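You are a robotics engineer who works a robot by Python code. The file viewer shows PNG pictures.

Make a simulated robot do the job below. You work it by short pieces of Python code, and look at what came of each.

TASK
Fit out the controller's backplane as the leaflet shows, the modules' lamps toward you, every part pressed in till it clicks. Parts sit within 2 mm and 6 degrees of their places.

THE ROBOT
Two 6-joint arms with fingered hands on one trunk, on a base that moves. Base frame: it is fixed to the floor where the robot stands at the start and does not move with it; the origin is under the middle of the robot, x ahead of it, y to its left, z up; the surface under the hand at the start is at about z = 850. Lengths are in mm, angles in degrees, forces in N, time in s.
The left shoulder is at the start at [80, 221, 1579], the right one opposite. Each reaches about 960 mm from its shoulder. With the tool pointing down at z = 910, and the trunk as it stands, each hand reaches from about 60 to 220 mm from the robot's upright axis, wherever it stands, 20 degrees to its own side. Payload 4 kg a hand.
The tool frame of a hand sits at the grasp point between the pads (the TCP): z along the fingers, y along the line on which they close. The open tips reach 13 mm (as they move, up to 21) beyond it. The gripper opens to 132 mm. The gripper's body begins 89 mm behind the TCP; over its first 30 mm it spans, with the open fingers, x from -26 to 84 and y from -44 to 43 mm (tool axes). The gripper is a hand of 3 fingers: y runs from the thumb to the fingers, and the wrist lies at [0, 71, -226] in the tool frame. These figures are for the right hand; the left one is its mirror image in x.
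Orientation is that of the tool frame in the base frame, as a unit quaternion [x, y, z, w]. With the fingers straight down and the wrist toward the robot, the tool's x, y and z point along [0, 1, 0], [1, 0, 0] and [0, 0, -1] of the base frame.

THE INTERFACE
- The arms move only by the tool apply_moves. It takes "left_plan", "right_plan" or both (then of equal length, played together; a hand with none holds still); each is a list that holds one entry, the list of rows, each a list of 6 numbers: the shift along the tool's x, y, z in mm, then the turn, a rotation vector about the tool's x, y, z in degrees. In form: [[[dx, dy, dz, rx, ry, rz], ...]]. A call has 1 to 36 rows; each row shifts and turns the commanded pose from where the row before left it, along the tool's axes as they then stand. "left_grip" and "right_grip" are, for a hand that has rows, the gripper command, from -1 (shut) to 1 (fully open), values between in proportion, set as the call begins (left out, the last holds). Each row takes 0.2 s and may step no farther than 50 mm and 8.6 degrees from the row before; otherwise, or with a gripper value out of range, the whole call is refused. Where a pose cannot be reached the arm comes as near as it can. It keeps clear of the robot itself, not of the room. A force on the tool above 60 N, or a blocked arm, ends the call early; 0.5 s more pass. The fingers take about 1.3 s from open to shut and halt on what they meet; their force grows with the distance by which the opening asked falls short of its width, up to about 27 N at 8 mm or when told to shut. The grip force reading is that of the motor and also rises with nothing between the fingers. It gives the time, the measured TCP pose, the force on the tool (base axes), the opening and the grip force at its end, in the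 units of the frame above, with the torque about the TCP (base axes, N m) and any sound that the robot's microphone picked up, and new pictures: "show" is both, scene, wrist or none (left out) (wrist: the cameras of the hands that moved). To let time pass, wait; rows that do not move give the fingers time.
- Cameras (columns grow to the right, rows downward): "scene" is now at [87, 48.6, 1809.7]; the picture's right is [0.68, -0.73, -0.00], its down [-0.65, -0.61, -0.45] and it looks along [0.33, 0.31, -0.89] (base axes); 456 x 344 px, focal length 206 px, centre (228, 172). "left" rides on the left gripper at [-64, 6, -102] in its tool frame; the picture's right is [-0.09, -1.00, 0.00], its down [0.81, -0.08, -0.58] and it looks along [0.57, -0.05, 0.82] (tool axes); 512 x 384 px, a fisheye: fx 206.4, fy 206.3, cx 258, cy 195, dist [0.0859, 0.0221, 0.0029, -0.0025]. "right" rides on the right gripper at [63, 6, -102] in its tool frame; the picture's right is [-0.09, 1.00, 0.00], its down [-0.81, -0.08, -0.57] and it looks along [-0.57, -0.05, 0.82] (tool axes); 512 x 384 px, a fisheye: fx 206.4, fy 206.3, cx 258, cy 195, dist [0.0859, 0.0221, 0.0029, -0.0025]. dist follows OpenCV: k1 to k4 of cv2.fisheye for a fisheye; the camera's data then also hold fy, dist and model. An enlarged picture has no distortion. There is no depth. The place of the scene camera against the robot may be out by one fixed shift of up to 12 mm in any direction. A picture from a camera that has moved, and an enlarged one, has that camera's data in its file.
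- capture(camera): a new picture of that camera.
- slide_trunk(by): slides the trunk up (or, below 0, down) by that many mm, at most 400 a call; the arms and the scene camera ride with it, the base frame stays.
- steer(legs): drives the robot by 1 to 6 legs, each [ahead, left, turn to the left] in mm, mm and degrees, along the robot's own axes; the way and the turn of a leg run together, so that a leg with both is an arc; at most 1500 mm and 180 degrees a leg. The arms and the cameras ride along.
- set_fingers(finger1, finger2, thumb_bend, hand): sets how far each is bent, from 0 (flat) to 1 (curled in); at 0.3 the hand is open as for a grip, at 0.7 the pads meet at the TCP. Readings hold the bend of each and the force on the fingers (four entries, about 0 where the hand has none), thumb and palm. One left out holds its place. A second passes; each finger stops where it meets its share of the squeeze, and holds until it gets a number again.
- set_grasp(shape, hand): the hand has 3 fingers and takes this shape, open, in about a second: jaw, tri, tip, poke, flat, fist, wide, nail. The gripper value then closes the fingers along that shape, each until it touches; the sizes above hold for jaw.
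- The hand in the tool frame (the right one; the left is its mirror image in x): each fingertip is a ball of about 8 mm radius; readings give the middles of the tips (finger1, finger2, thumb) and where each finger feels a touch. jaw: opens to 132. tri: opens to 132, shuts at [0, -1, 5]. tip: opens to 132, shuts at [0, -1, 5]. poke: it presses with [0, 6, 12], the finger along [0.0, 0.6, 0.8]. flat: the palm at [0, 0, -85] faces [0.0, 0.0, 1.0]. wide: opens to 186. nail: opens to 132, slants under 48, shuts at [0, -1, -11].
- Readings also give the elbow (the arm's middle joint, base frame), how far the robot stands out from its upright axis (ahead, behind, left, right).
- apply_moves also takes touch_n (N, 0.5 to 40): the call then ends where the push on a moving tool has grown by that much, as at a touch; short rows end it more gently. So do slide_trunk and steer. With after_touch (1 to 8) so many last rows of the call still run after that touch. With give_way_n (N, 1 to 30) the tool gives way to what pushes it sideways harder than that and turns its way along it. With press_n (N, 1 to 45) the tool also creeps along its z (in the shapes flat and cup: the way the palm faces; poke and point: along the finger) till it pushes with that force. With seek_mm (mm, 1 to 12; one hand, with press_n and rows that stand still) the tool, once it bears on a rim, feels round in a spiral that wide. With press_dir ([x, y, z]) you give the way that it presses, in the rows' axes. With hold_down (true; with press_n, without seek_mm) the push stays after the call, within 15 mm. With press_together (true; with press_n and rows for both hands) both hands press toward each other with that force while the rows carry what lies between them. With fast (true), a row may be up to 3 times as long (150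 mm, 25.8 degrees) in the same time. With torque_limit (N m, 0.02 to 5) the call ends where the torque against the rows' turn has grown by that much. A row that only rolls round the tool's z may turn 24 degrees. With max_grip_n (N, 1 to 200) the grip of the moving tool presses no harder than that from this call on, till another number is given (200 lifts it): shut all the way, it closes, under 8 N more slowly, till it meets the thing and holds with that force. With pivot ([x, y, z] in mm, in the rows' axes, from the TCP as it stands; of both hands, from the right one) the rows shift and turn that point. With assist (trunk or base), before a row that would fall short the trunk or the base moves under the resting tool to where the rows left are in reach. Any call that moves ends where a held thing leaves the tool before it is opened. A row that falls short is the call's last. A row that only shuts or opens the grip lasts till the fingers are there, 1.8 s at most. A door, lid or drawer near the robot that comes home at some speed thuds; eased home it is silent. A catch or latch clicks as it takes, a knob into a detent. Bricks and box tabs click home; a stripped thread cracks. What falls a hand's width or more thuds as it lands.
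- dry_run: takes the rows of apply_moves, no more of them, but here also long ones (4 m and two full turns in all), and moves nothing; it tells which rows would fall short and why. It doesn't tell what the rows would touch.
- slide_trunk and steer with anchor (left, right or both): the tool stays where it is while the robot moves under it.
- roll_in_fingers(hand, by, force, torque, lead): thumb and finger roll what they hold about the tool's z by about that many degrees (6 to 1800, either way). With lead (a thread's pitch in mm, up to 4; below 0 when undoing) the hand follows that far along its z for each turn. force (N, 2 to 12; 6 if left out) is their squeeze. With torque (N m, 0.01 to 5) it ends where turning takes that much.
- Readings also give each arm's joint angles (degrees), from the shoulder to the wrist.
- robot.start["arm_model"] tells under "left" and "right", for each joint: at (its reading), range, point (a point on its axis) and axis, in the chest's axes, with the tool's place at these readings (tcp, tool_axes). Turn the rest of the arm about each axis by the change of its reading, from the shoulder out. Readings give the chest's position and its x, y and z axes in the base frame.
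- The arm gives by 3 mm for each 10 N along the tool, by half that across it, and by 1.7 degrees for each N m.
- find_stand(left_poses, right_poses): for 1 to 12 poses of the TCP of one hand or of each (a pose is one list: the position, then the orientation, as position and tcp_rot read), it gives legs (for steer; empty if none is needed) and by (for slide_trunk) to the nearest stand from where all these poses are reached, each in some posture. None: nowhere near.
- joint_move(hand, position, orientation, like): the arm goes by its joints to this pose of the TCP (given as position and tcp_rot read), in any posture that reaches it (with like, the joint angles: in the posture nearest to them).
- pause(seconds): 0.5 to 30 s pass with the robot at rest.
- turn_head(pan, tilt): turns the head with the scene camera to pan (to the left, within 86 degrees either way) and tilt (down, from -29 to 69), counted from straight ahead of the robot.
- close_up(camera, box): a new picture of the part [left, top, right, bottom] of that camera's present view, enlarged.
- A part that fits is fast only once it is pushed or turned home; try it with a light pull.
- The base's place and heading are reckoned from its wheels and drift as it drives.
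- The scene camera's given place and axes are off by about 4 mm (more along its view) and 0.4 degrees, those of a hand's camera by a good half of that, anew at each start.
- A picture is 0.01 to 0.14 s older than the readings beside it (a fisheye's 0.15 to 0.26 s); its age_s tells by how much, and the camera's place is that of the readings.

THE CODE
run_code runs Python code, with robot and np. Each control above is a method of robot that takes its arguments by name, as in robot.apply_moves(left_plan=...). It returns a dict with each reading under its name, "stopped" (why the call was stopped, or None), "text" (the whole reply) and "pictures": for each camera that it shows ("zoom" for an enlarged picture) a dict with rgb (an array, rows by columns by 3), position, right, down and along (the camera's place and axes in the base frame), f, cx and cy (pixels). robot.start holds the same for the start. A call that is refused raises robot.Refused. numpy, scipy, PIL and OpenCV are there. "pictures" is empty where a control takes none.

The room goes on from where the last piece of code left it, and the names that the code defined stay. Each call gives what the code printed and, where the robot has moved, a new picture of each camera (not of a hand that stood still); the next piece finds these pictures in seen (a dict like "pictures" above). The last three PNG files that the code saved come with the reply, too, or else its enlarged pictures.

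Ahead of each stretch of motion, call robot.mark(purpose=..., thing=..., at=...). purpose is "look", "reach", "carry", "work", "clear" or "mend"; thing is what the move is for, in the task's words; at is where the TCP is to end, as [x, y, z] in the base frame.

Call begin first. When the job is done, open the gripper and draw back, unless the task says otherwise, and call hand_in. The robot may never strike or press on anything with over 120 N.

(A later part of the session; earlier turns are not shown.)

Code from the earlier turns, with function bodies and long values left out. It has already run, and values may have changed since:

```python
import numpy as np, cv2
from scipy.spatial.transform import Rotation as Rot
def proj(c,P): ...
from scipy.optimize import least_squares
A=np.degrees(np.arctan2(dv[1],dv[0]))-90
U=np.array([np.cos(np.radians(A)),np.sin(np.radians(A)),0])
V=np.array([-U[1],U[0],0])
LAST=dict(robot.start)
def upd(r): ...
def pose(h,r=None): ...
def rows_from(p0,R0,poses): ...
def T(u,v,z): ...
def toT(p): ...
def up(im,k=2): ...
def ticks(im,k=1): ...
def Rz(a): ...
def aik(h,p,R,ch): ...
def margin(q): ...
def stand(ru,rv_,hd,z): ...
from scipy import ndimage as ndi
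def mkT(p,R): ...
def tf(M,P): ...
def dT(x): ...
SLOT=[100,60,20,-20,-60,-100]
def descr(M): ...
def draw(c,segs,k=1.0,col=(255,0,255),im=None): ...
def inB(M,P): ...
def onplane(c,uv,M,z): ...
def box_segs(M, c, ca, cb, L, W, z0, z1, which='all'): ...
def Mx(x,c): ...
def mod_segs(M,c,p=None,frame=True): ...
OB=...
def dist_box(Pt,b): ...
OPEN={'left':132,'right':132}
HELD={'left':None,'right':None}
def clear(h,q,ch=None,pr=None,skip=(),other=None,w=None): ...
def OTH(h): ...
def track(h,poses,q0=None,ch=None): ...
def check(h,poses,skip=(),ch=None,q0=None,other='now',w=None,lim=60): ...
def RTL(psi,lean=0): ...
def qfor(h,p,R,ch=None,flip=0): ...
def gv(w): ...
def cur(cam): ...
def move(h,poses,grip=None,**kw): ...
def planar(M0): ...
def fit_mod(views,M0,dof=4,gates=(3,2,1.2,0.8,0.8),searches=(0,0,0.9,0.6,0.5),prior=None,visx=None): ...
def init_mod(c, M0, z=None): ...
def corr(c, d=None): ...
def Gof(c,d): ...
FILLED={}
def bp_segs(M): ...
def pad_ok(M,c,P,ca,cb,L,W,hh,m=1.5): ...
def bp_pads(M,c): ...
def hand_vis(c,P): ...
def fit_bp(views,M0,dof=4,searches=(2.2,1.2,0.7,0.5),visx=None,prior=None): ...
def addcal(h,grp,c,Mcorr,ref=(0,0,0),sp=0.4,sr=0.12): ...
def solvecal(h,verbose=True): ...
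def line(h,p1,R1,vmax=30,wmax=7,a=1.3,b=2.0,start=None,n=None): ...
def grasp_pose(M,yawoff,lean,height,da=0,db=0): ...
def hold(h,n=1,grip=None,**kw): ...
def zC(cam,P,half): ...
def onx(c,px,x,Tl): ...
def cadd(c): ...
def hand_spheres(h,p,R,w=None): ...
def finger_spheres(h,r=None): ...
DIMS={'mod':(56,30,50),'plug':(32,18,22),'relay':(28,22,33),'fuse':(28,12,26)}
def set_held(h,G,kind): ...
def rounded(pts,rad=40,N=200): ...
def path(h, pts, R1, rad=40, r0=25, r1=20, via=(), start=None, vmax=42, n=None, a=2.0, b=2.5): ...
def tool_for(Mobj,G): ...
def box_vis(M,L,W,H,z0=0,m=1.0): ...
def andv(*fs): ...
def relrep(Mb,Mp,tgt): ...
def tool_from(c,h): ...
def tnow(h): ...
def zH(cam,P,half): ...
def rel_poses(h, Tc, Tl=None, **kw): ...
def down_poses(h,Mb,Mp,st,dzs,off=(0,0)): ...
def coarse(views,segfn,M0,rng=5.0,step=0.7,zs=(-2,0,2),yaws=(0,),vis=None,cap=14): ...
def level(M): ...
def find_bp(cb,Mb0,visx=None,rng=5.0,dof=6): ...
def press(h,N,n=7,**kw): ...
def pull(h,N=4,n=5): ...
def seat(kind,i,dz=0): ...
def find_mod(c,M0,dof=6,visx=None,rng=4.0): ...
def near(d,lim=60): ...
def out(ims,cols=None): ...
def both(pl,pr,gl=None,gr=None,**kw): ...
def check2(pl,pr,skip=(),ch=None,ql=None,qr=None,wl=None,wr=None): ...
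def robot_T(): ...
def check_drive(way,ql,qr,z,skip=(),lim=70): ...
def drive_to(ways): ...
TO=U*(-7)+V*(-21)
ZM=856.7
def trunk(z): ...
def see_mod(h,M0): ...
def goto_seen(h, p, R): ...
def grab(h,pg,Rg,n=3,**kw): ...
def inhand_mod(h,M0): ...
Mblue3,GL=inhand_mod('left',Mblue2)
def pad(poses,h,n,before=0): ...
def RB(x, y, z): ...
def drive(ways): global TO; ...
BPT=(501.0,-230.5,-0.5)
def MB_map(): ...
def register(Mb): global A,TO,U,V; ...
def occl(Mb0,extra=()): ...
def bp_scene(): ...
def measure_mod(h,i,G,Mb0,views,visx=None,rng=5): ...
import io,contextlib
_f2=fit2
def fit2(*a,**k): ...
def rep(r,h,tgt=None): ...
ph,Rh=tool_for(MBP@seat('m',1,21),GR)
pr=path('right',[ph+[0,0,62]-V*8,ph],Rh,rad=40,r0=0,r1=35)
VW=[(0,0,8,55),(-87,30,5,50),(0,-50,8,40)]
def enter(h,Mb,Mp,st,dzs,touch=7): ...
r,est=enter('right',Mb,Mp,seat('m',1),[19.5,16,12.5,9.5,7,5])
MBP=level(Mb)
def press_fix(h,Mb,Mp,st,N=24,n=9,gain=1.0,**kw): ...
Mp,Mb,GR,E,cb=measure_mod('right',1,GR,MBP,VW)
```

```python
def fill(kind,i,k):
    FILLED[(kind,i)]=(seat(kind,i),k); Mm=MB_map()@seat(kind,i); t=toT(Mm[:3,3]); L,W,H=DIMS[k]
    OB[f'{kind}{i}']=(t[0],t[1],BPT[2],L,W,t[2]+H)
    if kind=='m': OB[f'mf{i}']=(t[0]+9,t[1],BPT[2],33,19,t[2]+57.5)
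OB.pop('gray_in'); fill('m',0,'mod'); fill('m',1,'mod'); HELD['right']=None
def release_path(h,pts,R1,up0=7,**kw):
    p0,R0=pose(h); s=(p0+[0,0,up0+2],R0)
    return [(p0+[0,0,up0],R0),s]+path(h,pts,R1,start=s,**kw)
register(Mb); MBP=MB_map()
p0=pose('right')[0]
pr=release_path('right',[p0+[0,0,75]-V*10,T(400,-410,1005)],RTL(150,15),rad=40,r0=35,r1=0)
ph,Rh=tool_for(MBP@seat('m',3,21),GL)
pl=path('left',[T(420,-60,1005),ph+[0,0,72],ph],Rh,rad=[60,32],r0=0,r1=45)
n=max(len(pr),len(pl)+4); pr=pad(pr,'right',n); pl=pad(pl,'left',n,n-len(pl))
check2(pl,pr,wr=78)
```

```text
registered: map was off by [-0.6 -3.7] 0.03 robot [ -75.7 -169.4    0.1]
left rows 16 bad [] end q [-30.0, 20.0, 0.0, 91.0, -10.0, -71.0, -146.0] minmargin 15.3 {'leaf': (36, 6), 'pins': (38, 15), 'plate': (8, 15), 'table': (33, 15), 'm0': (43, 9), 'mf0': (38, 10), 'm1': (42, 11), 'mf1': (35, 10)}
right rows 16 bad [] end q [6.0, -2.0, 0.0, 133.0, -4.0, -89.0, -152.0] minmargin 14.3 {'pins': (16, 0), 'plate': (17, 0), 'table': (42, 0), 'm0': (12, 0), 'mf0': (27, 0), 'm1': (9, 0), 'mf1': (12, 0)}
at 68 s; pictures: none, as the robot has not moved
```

```python
robot.mark(purpose='carry',thing='blue module to slot 4 (right hand clears the black one)',at=(ph-[0,0,21]).round().tolist())
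r=both(pl,pr,gr=78)
VWL=[(0,15,8,42),(-87,10,5,55),(-87,-70,5,45)]
GL0=GL.copy()
Mp,Mb,GL,E,cb=measure_mod('left',3,GL,MBP,VWL,rng=7)
```

```text
left t=72.6 stop=None uvz=[501.8, -248.9, 931.6] F=[0.7, -0.8, -0.8] w=50.5 q=[-31, 19, 0, 92, -11, -72, -145] chest=1401.7 err=[0.2, -0.1, 1.1]
right t=72.6 stop=None uvz=[399.8, -408.2, 994.8] F=[-0.5, -0.3, -0.3] w=76.7 q=[6, -4, 0, 133, -5, -87, -152] chest=1401.7 err=[-0.2, 1.8, -10.2]
edges [516] pts [[3, 0]] med 0.056 inl 0.84
slip [0.2, 0.34, -0.1] [0.04, 1.23, -0.33]
edges [458, 591, 133] pts [[30], [16], [0]] med 0.045 inl 0.97
([500.34, -229.19, 865.82], [-0.56, 0.21, -0.18])
part vs seat: da,db,dz [-0.09, -1.43, 23.32] roll,pitch,yaw [0.31, 0.9, -0.36]
at 73 s; pictures: scene, right, left, v25.png
```

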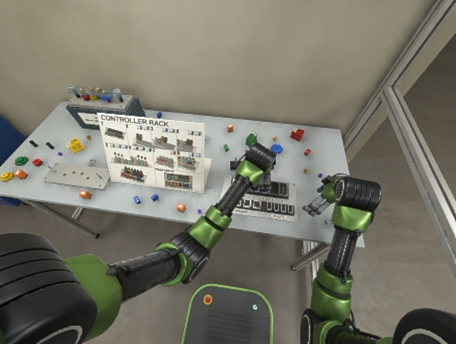

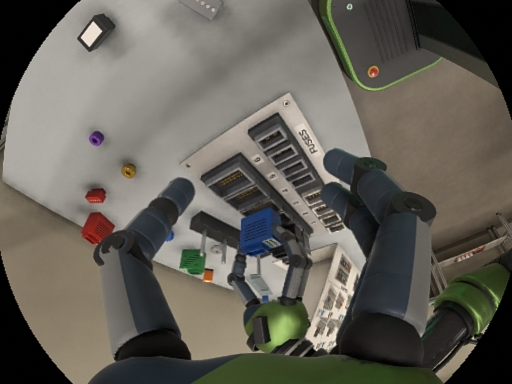

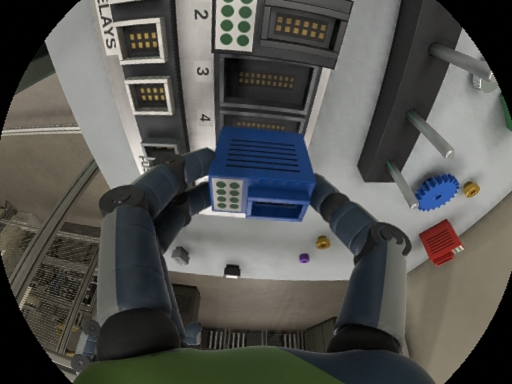

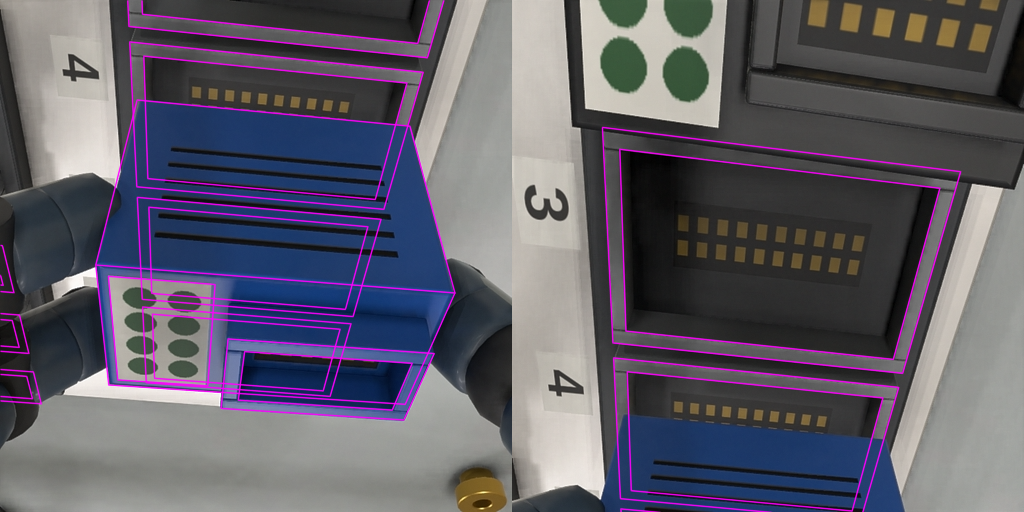

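```python
def green_dots(c,amin=10):
    im=ndi.gaussian_filter(c['rgb'].astype(float),(0.7,0.7,0)); gry=im.min(2); outp=[];outa=[]
    top=np.percentile(gry,99.7)
    for fr in (0.62,0.45,0.32):
        m=gry>fr*top; fill_=ndi.binary_fill_holes(m)&~m
        lab,n=ndi.label(fill_); idx=np.arange(1,n+1)
        if n==0: continue
        ar=np.array(ndi.sum(fill_,lab,idx)).reshape(-1); cm=np.array(ndi.center_of_mass(fill_,lab,idx)).reshape(-1,2)[:,::-1]
        gg=np.array(ndi.mean(im[...,1]-im[...,0],lab,idx)).reshape(-1); gb=np.array(ndi.mean(im[...,1]-im[...,2],lab,idx)).reshape(-1)
        for p,a in zip(cm[(ar>=amin)&(ar<6000)&(gg>6)&(gb>3)],ar[(ar>=amin)&(ar<6000)&(gg>6)&(gb>3)]):
            if all(np.hypot(*(p-q))>np.sqrt(a)*0.8 for q in outp): outp.append(p); outa.append(a)
    return np.array(outp).reshape(-1,2),np.array(outa)
r,est=enter('left',Mb,Mp,seat('m',3),[20,16,13])
MBP=level(Mb); Mp,Mb,GL,E,cb=measure_mod('left',3,GL,MBP,VWL)
if np.hypot(E[0,3],E[1,3])<1.8 and not r['stopped']:
    robot.mark(purpose='work',thing='press the blue module home in slot 4',at=(pose('left')[0]-[0,0,13]).round().tolist())
    r=press_fix('left',Mb,Mp,seat('m',3),gain=0.85,n=10)
    Mp,Mb,GL,E,cb=measure_mod('left',3,GL,MBP,VWL)
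```

```text
left t=73.6 stop=None uvz=[500.4, -247.0, 920.7] F=[-0.8, 0.6, -0.7] w=50.5 q=[-31, 18, 0, 92, -11, -69, -145] chest=1401.7 err=[-0.8, 0.3, -0.6]
est dz 12.4
edges [514] pts [[8, 0]] med 0.06 inl 0.86
slip [-0.01, 0.08, -0.11] [0.19, -0.03, -0.08]
edges [425, 643, 109] pts [[20], [25], [0]] med 0.058 inl 0.95
([501.94, -229.95, 863.38], [-0.49, 0.19, -0.13])
part vs seat: da,db,dz [0.19, 1.51, 15.59] roll,pitch,yaw [0.19, -0.09, -0.46]
left t=75.7 stop=None uvz=[501.9, -248.9, 905.9] F=[-2.1, 0.9, 22.5] w=50.7 q=[-31, 18, 0, 90, -11, -66, -144] chest=1400.6
  >> left_mean force: [-2.73, -0.52, 13.95]
  >> heard: snap
edges [570] pts [[8, 0]] med 0.055 inl 0.81
slip [-0.78, 0.05, 1.29] [0.24, -0.36, 0.44]
edges [356, 635, 119] pts [[20], [21], [0]] med 0.05 inl 0.94
([502.03, -231.03, 865.68], [-0.63, 0.11, -0.2])
part vs seat: da,db,dz [0.1, 0.01, 0.17] roll,pitch,yaw [0.1, -0.47, 0.47]
at 76 s; pictures: scene, left, v26.png, v27.png
```

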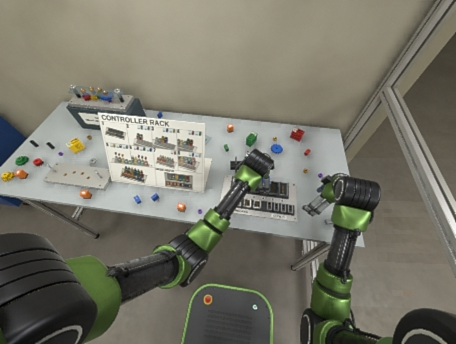

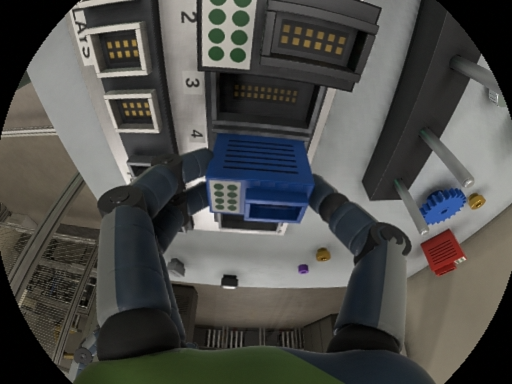

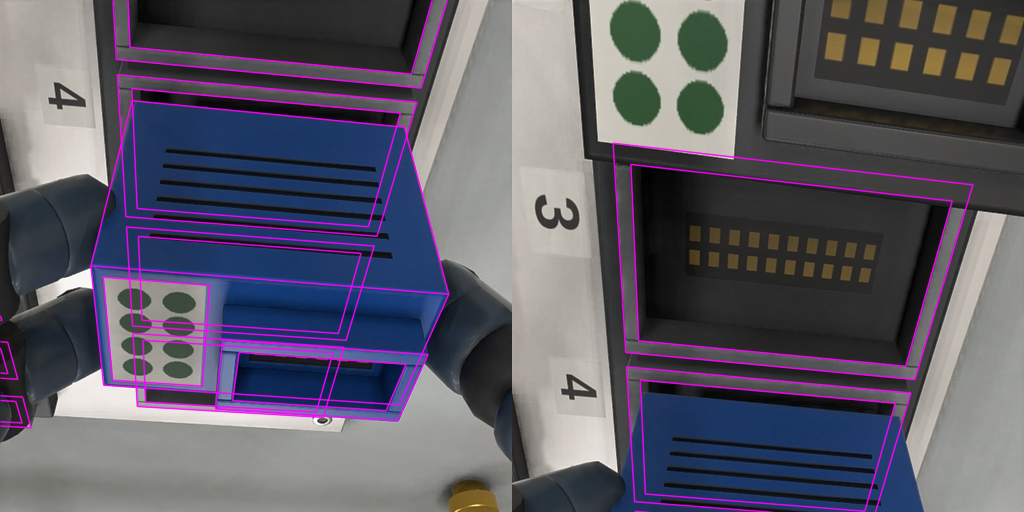

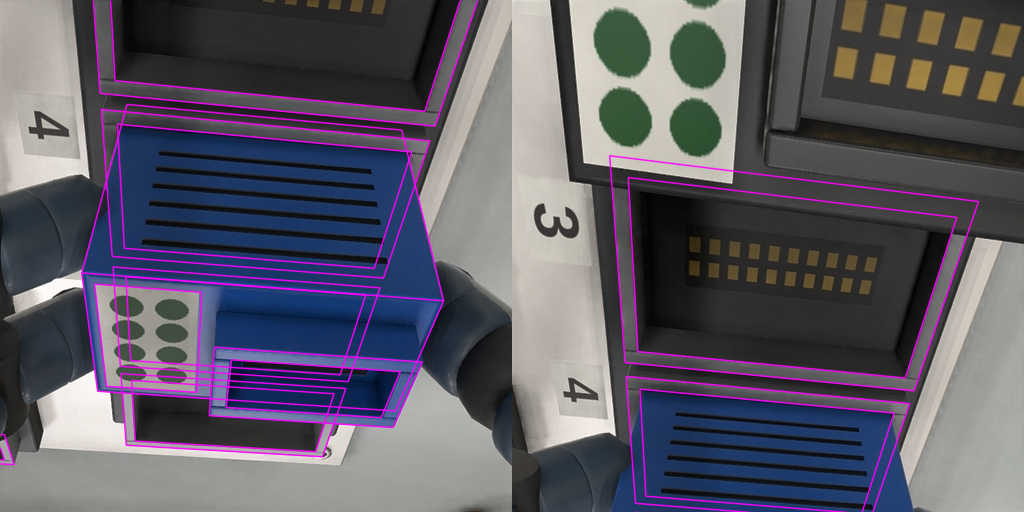

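```python
fill('m',3,'mod'); HELD['left']=None
OB['red']=(838,-398,240,56,30,915)
def score(h,uvz,psi,lean,ch,dzs=(0,35),w=70,flip=0):
    R=RTL(psi,lean); m=99; qq=None
    for dz in dzs:
        qs,D=aik(h,T(*uvz)+[0,0,dz]-R@[0,0,4.5],R,ch)
        if not qs: return -99,None
        q=qs[flip]; m=min(m,margin(q),(716-D)/3,abs(q[5])-10)
        if qq is None: qq=q
    return m,qq
res={}
for nm,P,opts,slot in [('green',(761,-176,892),[(150,0),(330,180)],4),('red',(838,-398,892),[(60,180),(240,0),(150,270),(330,90)],5)]:
  for pk_,pl_ in opts:
    L=[]
    for z in (1400,1460,1520,1580):
      for ru in (100,150,200,240):
        for rv_ in (-280,-200,-100,0,100,200):
          for hd in (0,20):
            ch=stand(ru,rv_,hd,z)
            for lean in (-20,-10,0,10,20):
                a,qa=score('right',P,pk_,lean,ch)
                if a<0: continue
                b,qb=score('right',(501,-230.5+SLOT[slot],906),pl_,lean,ch)
                if b>0: L.append((round(min(a,b),1),z,ru,rv_,hd,lean,qa[4:].round().tolist(),qb[4:].round().tolist()))
    L.sort(reverse=True); print(nm,pk_,pl_,len(L))
    for l in L[:6]: print('   ',l)
```

```text
green 150 0 8
    (np.float64(5.8), 1580, 240, 200, 20, 20, [31.0, -45.0, 162.0], [-42.0, -96.0, -43.0])
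    (np.float64(3.8), 1580, 240, 100, 20, 10, [-1.0, -41.0, -164.0], [-34.0, -106.0, -42.0])
    (np.float64(2.5), 1580, 240, -280, 20, -20, [-44.0, -80.0, -96.0], [34.0, -108.0, 22.0])
    (np.float64(1.6), 1580, 200, 200, 20, 20, [29.0, -43.0, 166.0], [-41.0, -99.0, -39.0])
    (np.float64(1.0), 1580, 240, -280, 20, -10, [-42.0, -78.0, -97.0], [31.0, -109.0, 35.0])
    (np.float64(0.6), 1580, 240, 200, 20, -10, [-20.0, -45.0, -165.0], [-33.0, -109.0, -70.0])
green 330 180 132
    (np.float64(18.3), 1580, 240, -280, 20, -20, [43.0, -90.0, 43.0], [-43.0, -93.0, -104.0])
    (np.float64(17.1), 1520, 240, -280, 0, -20, [43.0, -93.0, 47.0], [-44.0, -93.0, -121.0])
    (np.float64(16.5), 1580, 200, -280, 20, -20, [42.0, -89.0, 39.0], [-44.0, -87.0, -111.0])
    (np.float64(16.2), 1580, 240, -280, 20, -10, [38.0, -93.0, 51.0], [-41.0, -84.0, -99.0])
    (np.float64(13.9), 1520, 150, -280, 20, -20, [42.0, -96.0, 43.0], [-44.0, -88.0, -125.0])
    (np.float64(13.2), 1580, 200, -200, 20, -20, [39.0, -97.0, 34.0], [-45.0, -79.0, -114.0])
red 60 180 278
    (np.float64(24.5), 1520, 240, 0, 0, 20, [-44.0, -86.0, -58.0], [44.0, -83.0, 125.0])
    (np.float64(20.7), 1520, 150, -100, 20, 20, [-44.0, -90.0, -52.0], [42.0, -72.0, 135.0])
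    (np.float64(20.2), 1520, 200, 0, 20, 10, [-41.0, -88.0, -70.0], [40.0, -83.0, 114.0])
    (np.float64(19.9), 1580, 200, -100, 20, 20, [-44.0, -84.0, -47.0], [46.0, -73.0, 117.0])
    (np.float64(19.7), 1580, 240, -100, 20, 10, [-40.0, -90.0, -57.0], [43.0, -68.0, 103.0])
    (np.float64(19.5), 1460, 200, 0, 0, 20, [-44.0, -91.0, -62.0], [42.0, -86.0, 139.0])
red 240 0 0
red 150 270 302
    (np.float64(31.9), 1580, 200, -280, 20, 10, [-25.0, -46.0, -125.0], [42.0, -79.0, 103.0])
    (np.float64(30.7), 1580, 240, -280, 20, 10, [-25.0, -47.0, -125.0], [42.0, -74.0, 105.0])
    (np.float64(27.2), 1580, 240, -280, 20, 0, [-33.0, -56.0, -123.0], [40.0, -61.0, 103.0])
    (np.float64(27.2), 1580, 200, -280, 20, 0, [-33.0, -53.0, -123.0], [40.0, -67.0, 99.0])
    (np.float64(27.0), 1520, 240, -280, 0, 10, [-25.0, -56.0, -125.0], [40.0, -84.0, 116.0])
    (np.float64(26.1), 1580, 240, -280, 20, 20, [-15.0, -38.0, -129.0], [44.0, -85.0, 109.0])
red 330 90 0
at 76 s; pictures: none, as the robot has not moved
```

```python
L=[]
for z in (1460,1500,1540,1575):
  for ru in (120,160,200,230):
    for rv_ in (-280,-240,-200,-160):
      for hd in (0,10,20):
        ch=stand(ru,rv_,hd,z); best={}
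        for nm,P,pk_,pl_,slot,leans in [('g',(761,-176,892),330,180,4,(-20,-15,-10)),('r',(838,-398,892),60,180,5,(-10,0,10,15,20))]:
            bb=(-99,)
            for lean in leans:
                a,qa=score('right',P,pk_,lean,ch)
                if a<0: continue
                b,qb=score('right',(501,-230.5+SLOT[slot],906),pl_,lean,ch,dzs=(0,70))
                if b>0 and qb[6]<0 and min(a,b)>bb[0]: bb=(round(float(min(a,b)),1),lean)
            best[nm]=bb
        y,qy=score('right',(501,-210.5,906),180,10,ch,dzs=(0,70))
        L.append((min(best['g'][0],best['r'][0],round(float(y),1)),z,ru,rv_,hd,best))
L.sort(key=lambda l:-l[0])
for l in L[:14]: print(l)
print()
for ru,rv_,hd in [(0,450,0),(40,420,0),(60,380,0),(100,350,0),(60,330,0)]:
    ch=stand(ru,rv_,hd,1402); s=f'{ru},{rv_}: '
    for h,P,psi,lean,sk,w in (('right',(601.5,682,892),143.5,10,'yellow',80),('left',(700,566,868),266,-18,'',52)):
        m,q=score(h,P,psi,lean,ch,dzs=(0,60)); R=RTL(psi,lean)
        s+=f'{h[0]} m={m:.0f} '+(str(q.round().tolist())+str(near(clear(h,q,ch,(T(*P)-R@[0,0,4.5],R),(sk,'table'),w=w),50)) if q is not None else '')
    print(s)
```

```text
(13.7, 1575, 230, -240, 10, {'g': (18.3, -20), 'r': (13.7, 20)})
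(13.2, 1575, 200, -240, 20, {'g': (16.2, -20), 'r': (13.2, 15)})
(12.7, 1575, 230, -200, 10, {'g': (14.7, -20), 'r': (12.7, 10)})
(12.6, 1575, 200, -280, 20, {'g': (17.7, -20), 'r': (12.6, 20)})
(11.4, 1575, 230, -280, 10, {'g': (14.6, -20), 'r': (11.4, 20)})
(11.3, 1540, 200, -240, 10, {'g': (14.4, -20), 'r': (11.3, 20)})
(11.2, 1540, 230, -240, 0, {'g': (16.2, -20), 'r': (11.2, 20)})
(11.1, 1540, 160, -280, 20, {'g': (16.2, -20), 'r': (11.1, 20)})
(11.0, 1575, 230, -240, 20, {'g': (15.9, -20), 'r': (11.0, 15)})
(10.9, 1540, 160, -240, 20, {'g': (12.5, -20), 'r': (10.9, 15)})
(10.8, 1540, 230, -200, 0, {'g': (12.5, -20), 'r': (10.8, 15)})
(10.4, 1540, 200, -200, 10, {'g': (10.8, -20), 'r': (10.4, 10)})
(10.2, 1575, 230, -280, 20, {'g': (17.6, -15), 'r': (10.2, 20)})
(9.7, 1500, 120, -280, 20, {'g': (12.7, -20), 'r': (9.7, 20)})

0,450: r m=5 [-46.0, 47.0, 0.0, 39.0, -40.0, -75.0, -87.0]{'gplate': 48}l m=20 [-17.0, 31.0, 0.0, 62.0, -43.0, -88.0, -71.0]{'leaf': 30, 'sample': 13, 'sample2': 44, 'sample1': 21}
40,420: r m=6 [-51.0, 46.0, 0.0, 41.0, -40.0, -79.0, -84.0]{'gplate': 48}l m=18 [-15.0, 23.0, 0.0, 76.0, -43.0, -90.0, -76.0]{'leaf': 30, 'sample': 13, 'sample2': 44, 'sample1': 21}
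60,380: r m=0 [-54.0, 54.0, 0.0, 26.0, -42.0, -76.0, -76.0]{'gplate': 48}l m=18 [-12.0, 18.0, 0.0, 83.0, -42.0, -90.0, -80.0]{'leaf': 29, 'sample': 13, 'sample2': 44, 'sample1': 21}
100,350: r m=-1 [-59.0, 56.0, 0.0, 22.0, -42.0, -77.0, -72.0]{'gplate': 48}l m=18 [-9.0, 11.0, 0.0, 93.0, -41.0, -90.0, -84.0]{'leaf': 26, 'sample': 13, 'sample2': 44, 'sample1': 21}
60,330: r m=-99 l m=22 [-6.0, 17.0, 0.0, 85.0, -41.0, -86.0, -85.0]{'leaf': 24, 'sample': 13, 'sample2': 44, 'sample1': 21}
at 76 s; pictures: none, as the robot has not moved
```

```python
def release_path(h,pts,R1,pre=None,**kw):
    # first row takes out the press preload, which the commanded pose still holds
    p0,R0=pose(h); F=np.array(LAST[h+'_force'],float); pre=np.array([0.15*F[0],0.15*F[1],0.46*max(F[2],0)]) if pre is None else pre
    s=(p0+[0,0,2.5],R0); ps=[(p0,R0),s]+path(h,pts,R1,start=s,**kw)
    PRE[h]=pre; return ps
PRE={'left':np.zeros(3),'right':np.zeros(3)}
def rows_h(h,poses):
    p0,R0=pose(h); return rows_from(p0-PRE[h],R0,poses)
def move(h,poses,grip=None,**kw):
    a={h+'_plan':[rows_h(h,poses)]}
    if grip is not None: a[h+'_grip']=gv(grip)
    r=upd(robot.apply_moves(**a,**kw)); PRE[h]=np.zeros(3)
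    if grip is not None: OPEN[h]=max(grip,r[h+'_grip_width'])
    rep(r,h,poses[-1]); return r
def both(pl,pr,gl=None,gr=None,**kw):
    a=dict(left_plan=[rows_h('left',pl)],right_plan=[rows_h('right',pr)])
    if gl is not None: a['left_grip']=gv(gl); OPEN['left']=gl
    if gr is not None: a['right_grip']=gv(gr); OPEN['right']=gr
    r=upd(robot.apply_moves(**a,**kw)); PRE['left']=np.zeros(3); PRE['right']=np.zeros(3); rep(r,'left',pl[-1]); rep(r,'right',pr[-1]); return r
def dry2(pl=None,pr=None):
    a={}
    if pl: a['left_plan']=[rows_h('left',pl)]
    if pr: a['right_plan']=[rows_h('right',pr)]
    print([l for l in robot.dry_run(**a)['text'].split('\n') if 'fingertips' not in l])
p0=pose('left')[0]
pl=release_path('left',[p0+[0,0,80],T(370,-90,1005),RB(420,330,1000)],RTL(255,-18),rad=[40,80],r0=40,r1=0)
pr=path('right',[RB(400,-110,1000)],RTL(146,8),r0=0,r1=0,vmax=25)
n=len(pl); pr=pad(pr,'right',n,n-len(pr))
Ql,Qr=check2(pl,pr,wl=76); dry2(pl,pr)
OPEN['left']=76; check_drive([robot_T(),(-5,510,0)],Ql[-1],Qr[-1],1402)
```

```text
left rows 17 bad [] end q [13.0, -9.0, 0.0, 139.0, -27.0, -94.0, -122.0] minmargin 7.2 {'pins': (23, 0), 'plate': (7, 0), 'table': (32, 0), 'm0': (54, 0), 'mf0': (48, 0), 'm1': (44, 0), 'mf1': (44, 0), 'm3': (7, 0), 'mf3': (12, 0)}
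right rows 17 bad [] end q [-27.0, -6.0, 0.0, 138.0, -32.0, -102.0, -131.0] minmargin 9.0 {}
['every row is in reach']
{('r', 'leaf'): (47, [-5.0, 510.0, 0.0])}
at 76 s; pictures: scene
```

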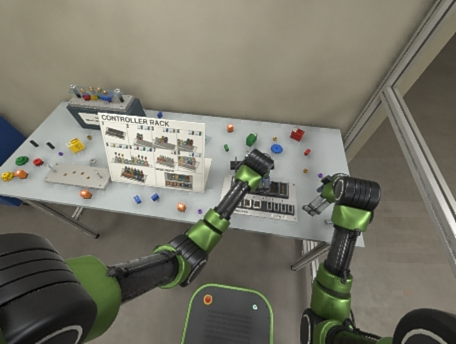

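```python
robot.mark(purpose='clear',thing='blue module',at=pl[-1][0].round().tolist())
r=both(pl,pr,gl=76)
if not r['stopped']:
    robot.mark(purpose='reach',thing='yellow module and yellow plug',at=T(700,566,872).round().tolist())
    r=drive([(-5,500,0)])
```

```text
left t=80.3 stop=None uvz=[341.1, 160.7, 1000.2] F=[0.2, -0.4, -1.0] w=76.9 q=[12, -10, 0, 140, -28, -95, -122] chest=1401.0 err=[-2.8, -0.5, 0.2]
right t=80.3 stop=None uvz=[325.5, -279.0, 998.8] F=[-0.2, 1.1, -0.3] w=76.7 q=[-26, -7, 0, 139, -31, -102, -130] chest=1401.0 err=[1.0, -0.2, -1.2]
legs [[72.0, 669.0, -0.0]] stop None t 84.3 at [ -1.2 478.3  -0.2]
now [ -1.2 496.4  -0.2]
at 84 s; pictures: scene, right, left
```

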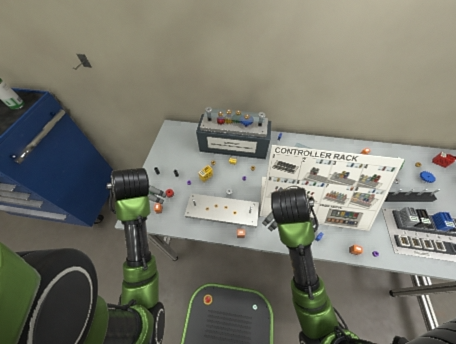

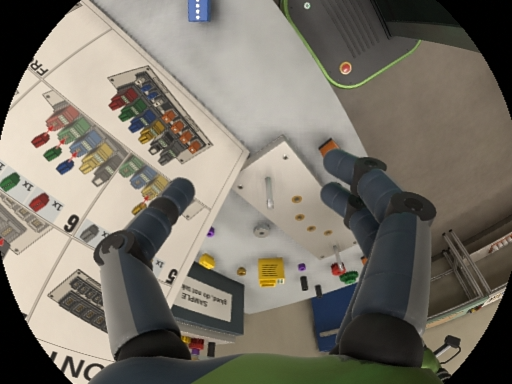

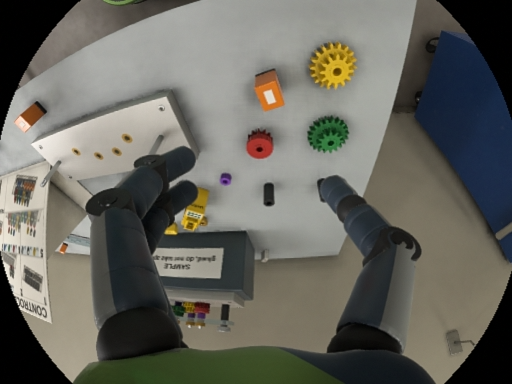

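```python
for k in ('left','right','scene'): cur(k)
cyr=zC('right',T(601,682,885),55); Myel=find_mod(cyr,init_mod(cyr,mkT(T(601.5,682,ZM),Rz(A+323.5))),dof=4); print(descr(Myel))
ZT=853.7
pa=zC('right',T(700,566,865),32); pb=zC('left',T(700,566,865),36); ps=zC('scene',T(700,566,865),40)
out([ticks(draw(cyr,mod_segs(Myel,cyr))),ticks(pa['rgb']),ticks(pb['rgb']),ticks(ps['rgb'])],2)
```

```text
dots 8 yaw -0.1
edges [441] pts [[8, 0]] med 0.091 inl 0.83
([599.08, 671.07, 858.39], [-36.91, 0.0, 0.0])
at 84 s; pictures: v28.png
```

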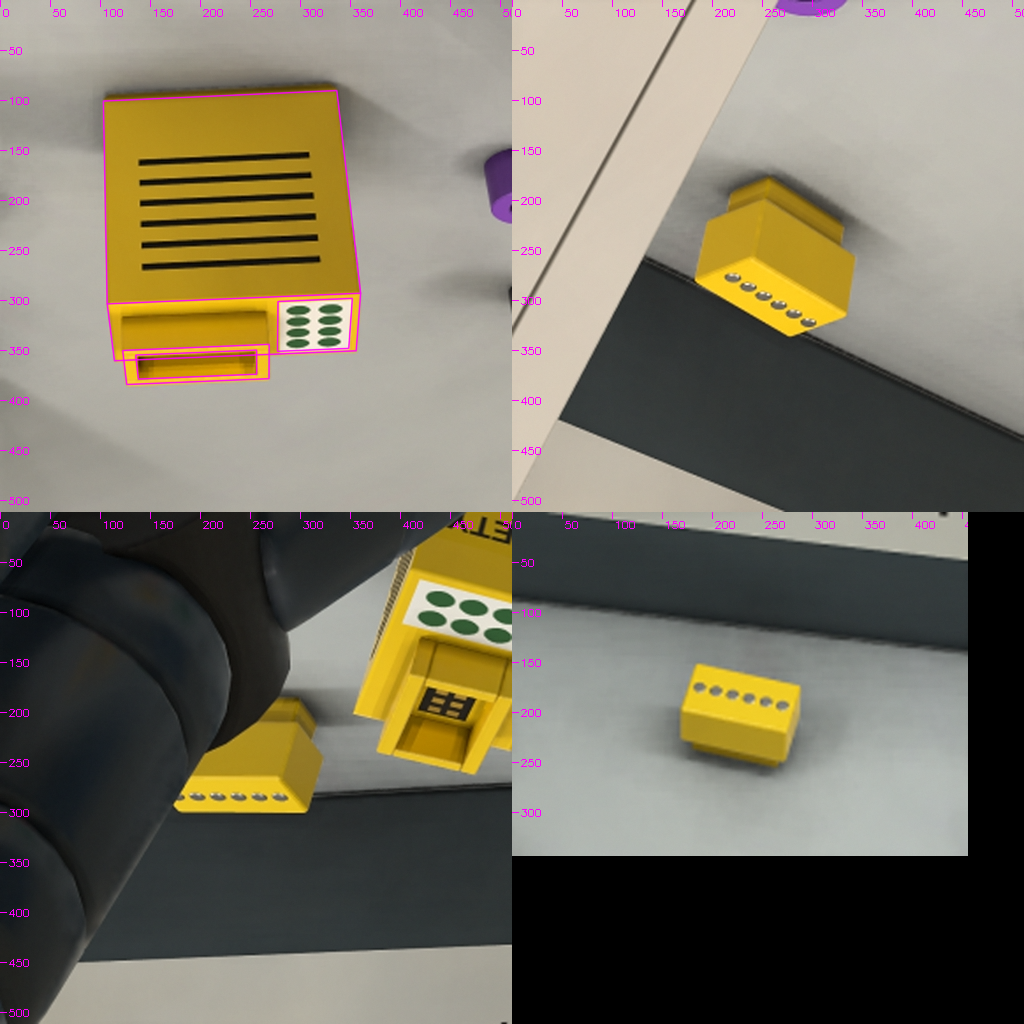

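```python
TO=TO+U*(-2)+V*(-7)
def f(x):
    M=mkT([x[0],x[1],ZT],Rz(x[2])); L,W,z0,z1=x[3:7]; o=[]
    for P,px in [((-L/2,W/2,z1),(240,257)),((L/2,W/2,z1),(335,313)),((L/2,-W/2,z1),(280,337)),((-L/2,-W/2,z1),(184,280)),((-L/2,W/2,z0),(253,198)),((L/2,W/2,z0),(343,256)),((-L/2,-W/2,z0),(195,222)),
                 ((-x[7]/2,x[8]/2,0),(259,177)),((x[7]/2,x[8]/2,0),(331,221)),((-x[7]/2,-x[8]/2,0),(217,192))]:
        o+=list(proj(pa,tf(M,P))-px)
    return np.array(o)
p=T(700,566,0); s=least_squares(f,[p[0],p[1],A+86,32,18,9,23,24,10]); print(toT(np.r_[s.x[:2],0]),s.x[2]-A,s.x[3:].round(2).tolist(),np.abs(s.fun).max())
Mq=mkT([s.x[0],s.x[1],ZT],Rz(s.x[2]))
def plug_segs(M,c,p):
    s=box_segs(M,c,0,0,p[0],p[1],p[2],p[3]); return s
def g(x): return Mq@dT([x[0],x[1],0,0,0,x[2]])
x=fit2([pa],lambda x,c:plug_segs(g(x),c,x[3:7]),None,np.r_[0,0,0,s.x[3:7]],searches=(1,0.6,0.5)); print(x.round(2).tolist(),descr(g(x)))
Mq=g(x); print(onplane(pa,[(220,277),(236,287),(251,296),(267,305),(282,314),(296,322)],Mq,x[6]).round(1).tolist())
pa2=zC('right',tf(Mq,[0,0,11]),21)
out([draw(pa2,plug_segs(Mq,pa2,x[3:7])+box_segs(Mq,pa2,0,0,26,12,2,x[5]),1.5),up(pa2['rgb'],1.5)])
```

```text
[697.9 572.1   0. ] 82.97472219511337 [31.36, 17.54, 8.1, 22.66, 25.21, 12.77] 2.4700716650665413
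edges [163] pts [[]] med 0.024 inl 0.79
[-11.0, 11.62, -0.92, 30.28, 17.85, 16.89, 30.7] ([685.06, 562.57, 853.7], [82.05, 0.0, 0.0])
[[-11.1, -0.9, 30.7], [-5.9, -1.0, 30.7], [-1.1, -1.0, 30.7], [3.9, -0.9, 30.7], [8.9, -0.9, 30.7], [13.4, -0.8, 30.7]]
at 84 s; pictures: v29.png
```

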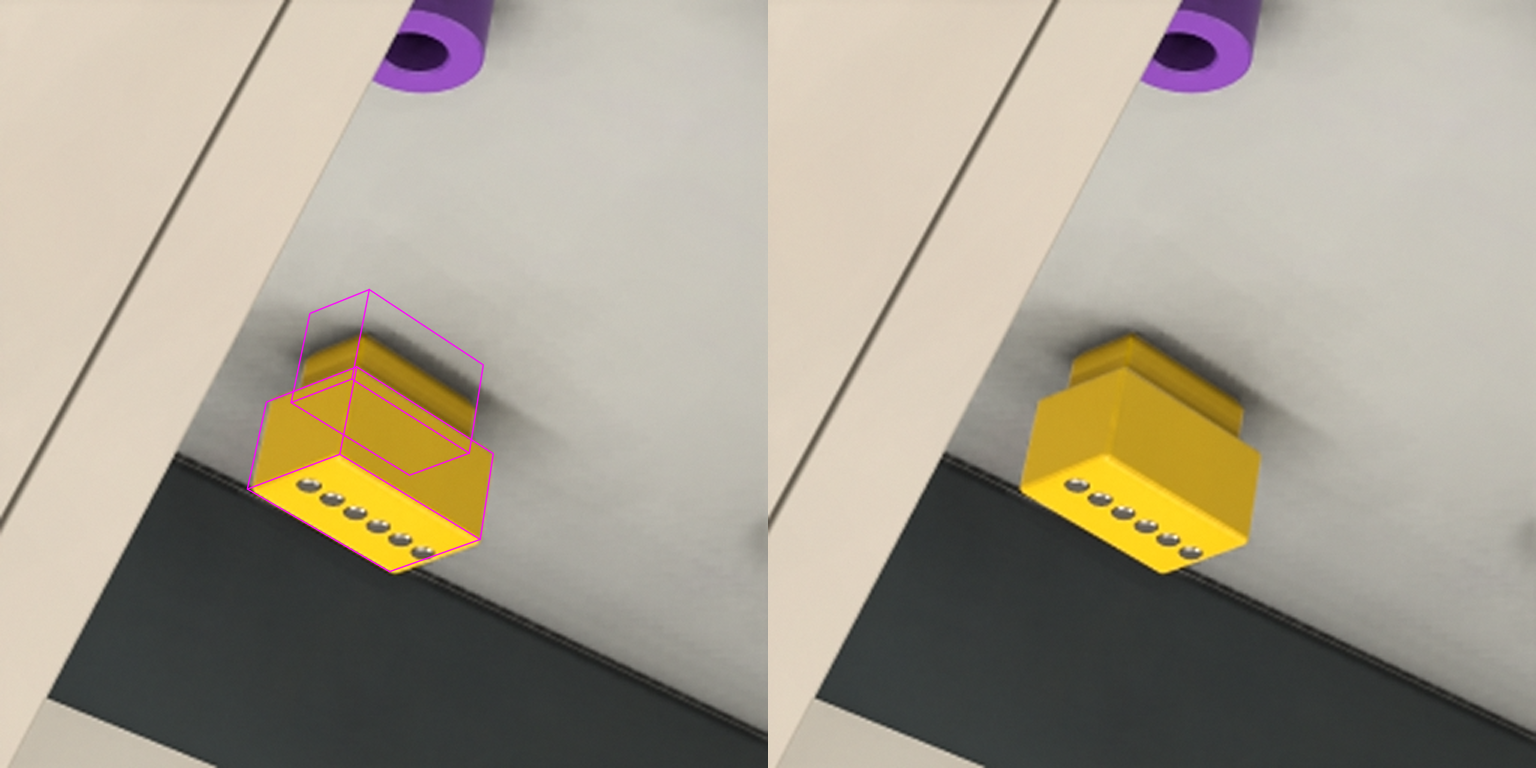

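```python
def hand_spheres(h,p,R,w=None):
    sx=1 if h=='right' else -1; w=OPEN[h] if w is None else w; t=w/2+7
    dp=np.interp(w,[0,27,68,132],[23,33,52,77]); kn=np.interp(w,[0,27,68,132],[42,47,57,70])
    Ls=[([0,71,-226],58),([0,40,-185],44),([0,10,-145],40),([0,0,-112],38),([63*sx,6,-108],24),([60*sx,25,-135],18),([-32*sx,20,-150],24)]
    for xx,s in ((12,1),(-12,1),(0,-1)):
        a=np.array([xx,s*t,4.5]); d=np.array([xx,s*dp,-20]); b=np.array([xx,s*kn,-47]); c_=np.array([xx,s*30,-92])
        Ls+=[(a,8.5),((a+d)/2,9.2),(d,10.5),((d+b)/2,11),(b,12.5),((b+c_)/2,13),(c_,15)]
    if HELD[h] is not None: Ls+=HELD[h]
    return np.array([np.r_[p+R@np.array(l,float),r] for l,r in Ls])
OB['table']=(618,168,0,625,1635,853.7); DIMS['plug']=(32,18,23); OB['yellow']=(601,678,323.3,56,30,915)
Mq=mkT([s.x[0],s.x[1],ZT],Rz(s.x[2]))
def still(poses,k=1): return poses+[poses[-1]]*k
pg,Rg=grasp_pose(Mq,180,-12,17); ph=pg+[0,0,32]
pl=path('left',[T(600,660,1000),pg-U*14+[0,0,90],ph],Rg,rad=[80,40],r0=0,r1=30); Q=check('left',pl,w=54); check('left',[(ph,Rg),(pg,Rg)],q0=Q[-1],w=54); dry2(pl+[(pg,Rg)])
```

```text
left rows 13 bad [] end q [-21.0, 38.0, 0.0, 58.0, -42.0, -94.0, -76.0] minmargin 7.9 {'leaf': (48, 11), 'sample': (17, 12), 'sample2': (43, 12), 'table': (38, 12), 'sample1': (25, 12)}
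left rows 2 bad [] end q [-21.0, 38.0, 0.0, 52.0, -41.0, -90.0, -72.0] minmargin 20.6 {'leaf': (46, 1), 'sample': (17, 0), 'sample2': (43, 0), 'table': (6, 1), 'sample1': (22, 1)}
['every row is in reach']
at 84 s; pictures: scene
```

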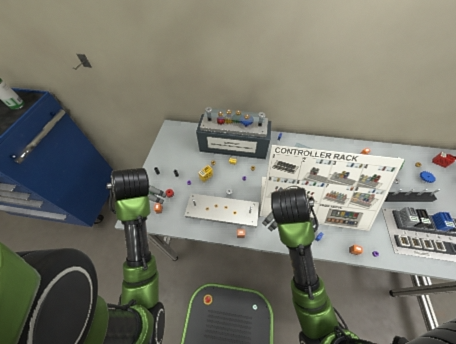

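```python
ph=pg-Rg[:,2]*33
pl=still(path('left',[T(600,660,1000),pg-Rg[:,2]*95,ph],Rg,rad=[80,40],r0=0,r1=30))
r=move('left',pl,grip=54)
PL=dict(L=32,W=18,z0=8.8,z1=22.8)
def part_segs(kind,M,c):
    if kind=='plug': return box_segs(M,c,0,0,PL['L'],PL['W'],PL['z0'],PL['z1'])
def find_part(kind,c,M0,dof=4,rng=5,zs=(-2,0,2),yaws=(-3,0,3),visx=None,prior=None,searches=(1.4,0.9,0.6,0.45)):
    vx=andv(hand_vis,visx) if visx else hand_vis
    M1=coarse([c],lambda M,c_:part_segs(kind,M,c_),M0,rng=rng,zs=zs,yaws=yaws,vis=vx) if rng else M0
    g=(lambda x: M1@dT([x[0],x[1],x[2],0,0,x[3]])) if dof==4 else (lambda x: M1@dT(x))
    x=fit2([c],lambda x,c_:part_segs(kind,g(x),c_),None,np.zeros(dof),searches=searches,vis=lambda x,c_,P:vx(c_,P),prior=prior,thr=1.0)
    return g(x)
cur('left'); c=zC('left',tf(Mq,[0,0,14]),30)
Mq2=find_part('plug',c,Mq,rng=8); print(descr(Mq2)); out([draw(c,part_segs('plug',Mq2,c),1.4),up(c['rgb'],1.4)])
```

```text
left t=87.7 stop=None uvz=[689.5, 569.2, 909.7] F=[-0.4, 0.3, 0.7] w=53.5 q=[-22, 36, 0, 63, -42, -97, -77] chest=1401.8 err=[-0.7, -3.6, 2.3]
edges [296] pts [[]] med 0.037 inl 1.0
([695.84, 572.7, 851.08], [82.18, 0.0, 0.0])
at 88 s; pictures: scene, left, v30.png
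```

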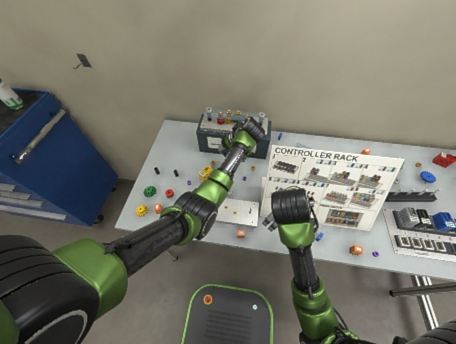

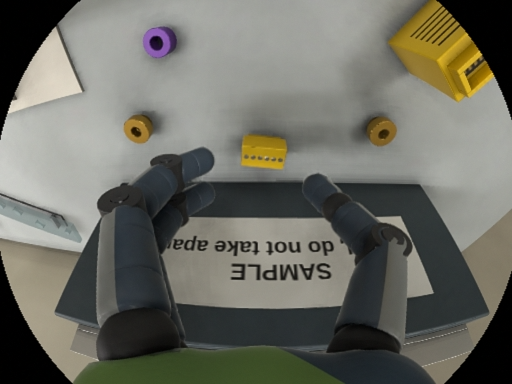

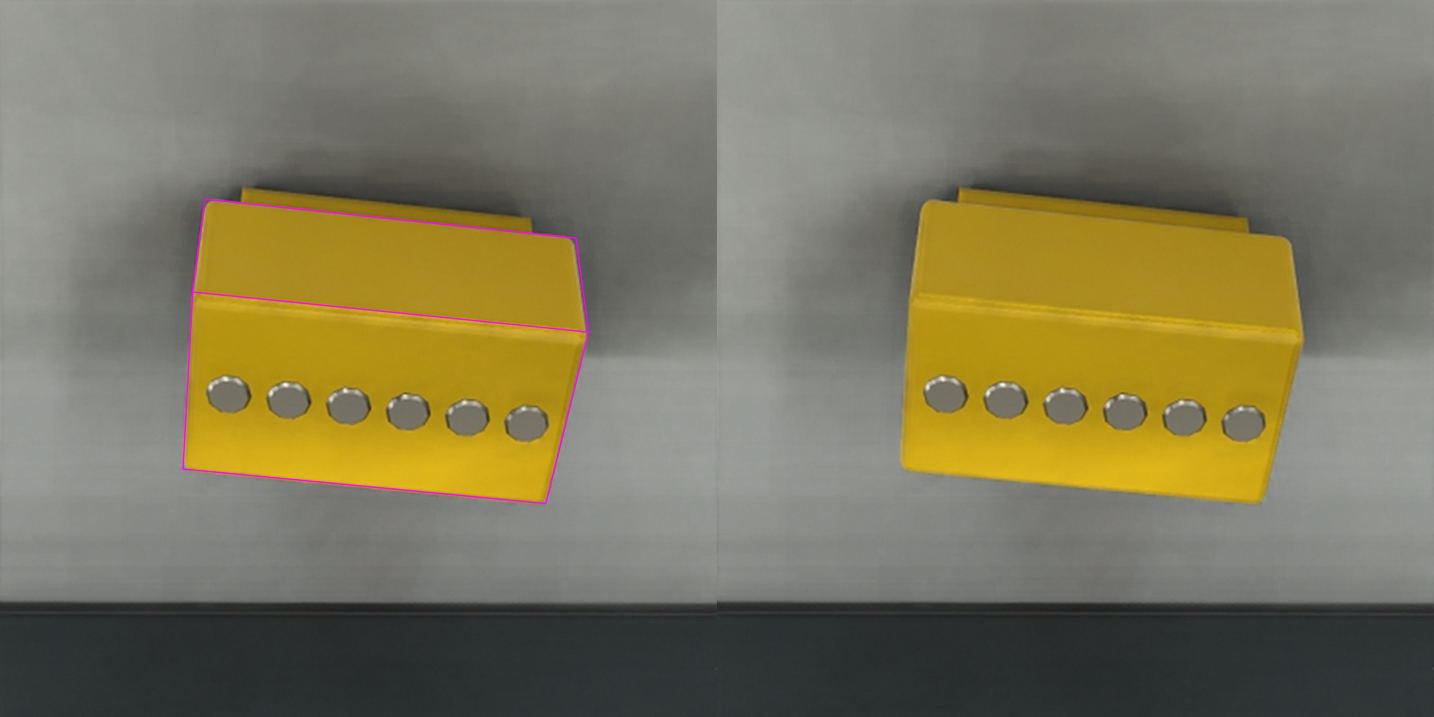

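```python
pg,Rg=grasp_pose(Mq2,180,-12,17)
r=grab('left',pg,Rg)
def inhand(kind,h,M0,zc,half=28,**kw):
    cur(h); c=zC(h,tf(M0,[0,0,zc]),half); M=find_part(kind,c,M0,dof=6,rng=4,**kw); G=np.linalg.inv(tnow(h))@M
    print(descr(M),'grip point in tool',tf(G,[0,0,zc]).round(1)); out([draw(c,part_segs(kind,M,c)),c['rgb']]); set_held(h,G,kind); return M,G
Mq3,GL=inhand('plug','left',Mq2,17)
```

```text
left t=88.9 stop=None uvz=[695.2, 572.2, 874.7] F=[0.3, -0.5, 0.0] w=53.5 q=[-21, 37, 0, 55, -42, -91, -73] chest=1401.8 err=[-0.3, 1.3, 1.0]
left t=90.6 stop=None uvz=[695.2, 572.7, 874.6] F=[-0.6, -0.3, -1.1] w=26.0 q=[-21, 36, 0, 55, -42, -91, -73] chest=1401.8
  >> left_mean force: [0.08, 0.0, 0.2]
  tips [[-11.9, 25.9, 6.7], [10.9, 9.6, 0.1], [0.5, -16.0, 1.1]] ff [17.6, 5.2, 0.1, 0.1, 20.2, 0.0] tq [-0.01, 0.02, -0.05]
edges [220] pts [[]] med 0.04 inl 0.99
([694.43, 569.47, 852.73], [75.62, 0.66, -3.19]) grip point in tool [-1.6  1.7  3.6]
at 91 s; pictures: scene, left, v31.png
```

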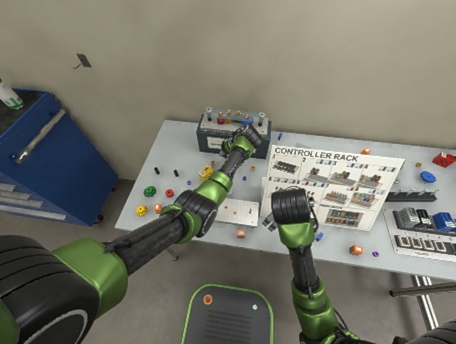

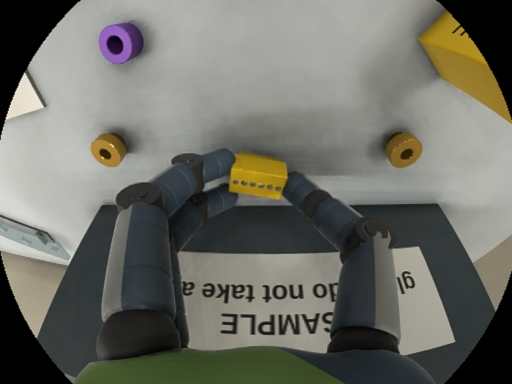

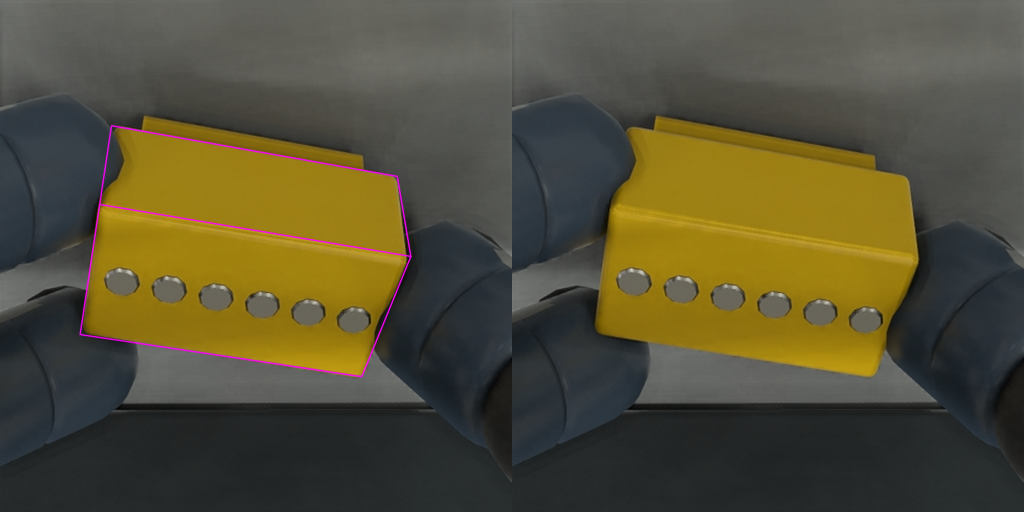

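```python
t=np.array(LAST['left_touch']); print(t); print('touch in plug frame',inB(GL,t)); print('tips in plug frame',inB(GL,np.array(LAST['left_fingertips']))); print(LAST['left_bend'])
```

```text
[[-10.2  21.3   5.3]
 [  6.1   9.9   0.3]
 [ -1.1 -10.9   1.7]]
touch in plug frame [[-20.4   5.9  13.6]
 [ -7.4  -8.   21.3]
 [ 12.5   1.3  19.1]]
tips in plug frame [[-25.1   6.8  11.9]
 [ -6.6 -12.6  22.3]
 [ 17.7   0.4  20.1]]
[0.59, 0.71, 0.63]
at 91 s; pictures: none, as the robot has not moved
```

```python
robot.mark(purpose='mend',thing='yellow plug: grip anew',at=pose('left')[0].round().tolist())
HELD['left']=None
r=hold('left',3,grip=48)
cur('left'); c=zC('left',tf(Mq3,[0,0,14]),30)
M0=level(Mq3); M0[2,3]=852
Mq2=find_part('plug',c,M0,rng=7,yaws=(-9,-6,-3,0,3,6)); print(descr(Mq2)); out([draw(c,part_segs('plug',Mq2,c)),c['rgb']])
print(inB(tnow('left'),tf(Mq2,[0,0,17])))
```

```text
left t=92.1 stop=None uvz=[695.2, 572.7, 874.7] F=[0.6, 0.2, -0.1] w=48.1 q=[-21, 36, 0, 55, -42, -91, -73] chest=1401.8
  >> left_mean force: [0.11, 0.22, -0.08]
  tips [[-12.0, 32.9, 4.9], [12.0, 31.4, 5.1], [-0.4, -33.2, 3.6]] ff [0.1, 0.0, 0.0, 0.0, 0.0, 0.0] tq [-0.02, 0.03, 0.0]
edges [294] pts [[]] med 0.044 inl 1.0
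([695.19, 565.98, 851.87], [73.59, 0.0, 0.0])
[0.3 5.3 5. ]
at 92 s; pictures: scene, left, v32.png
```

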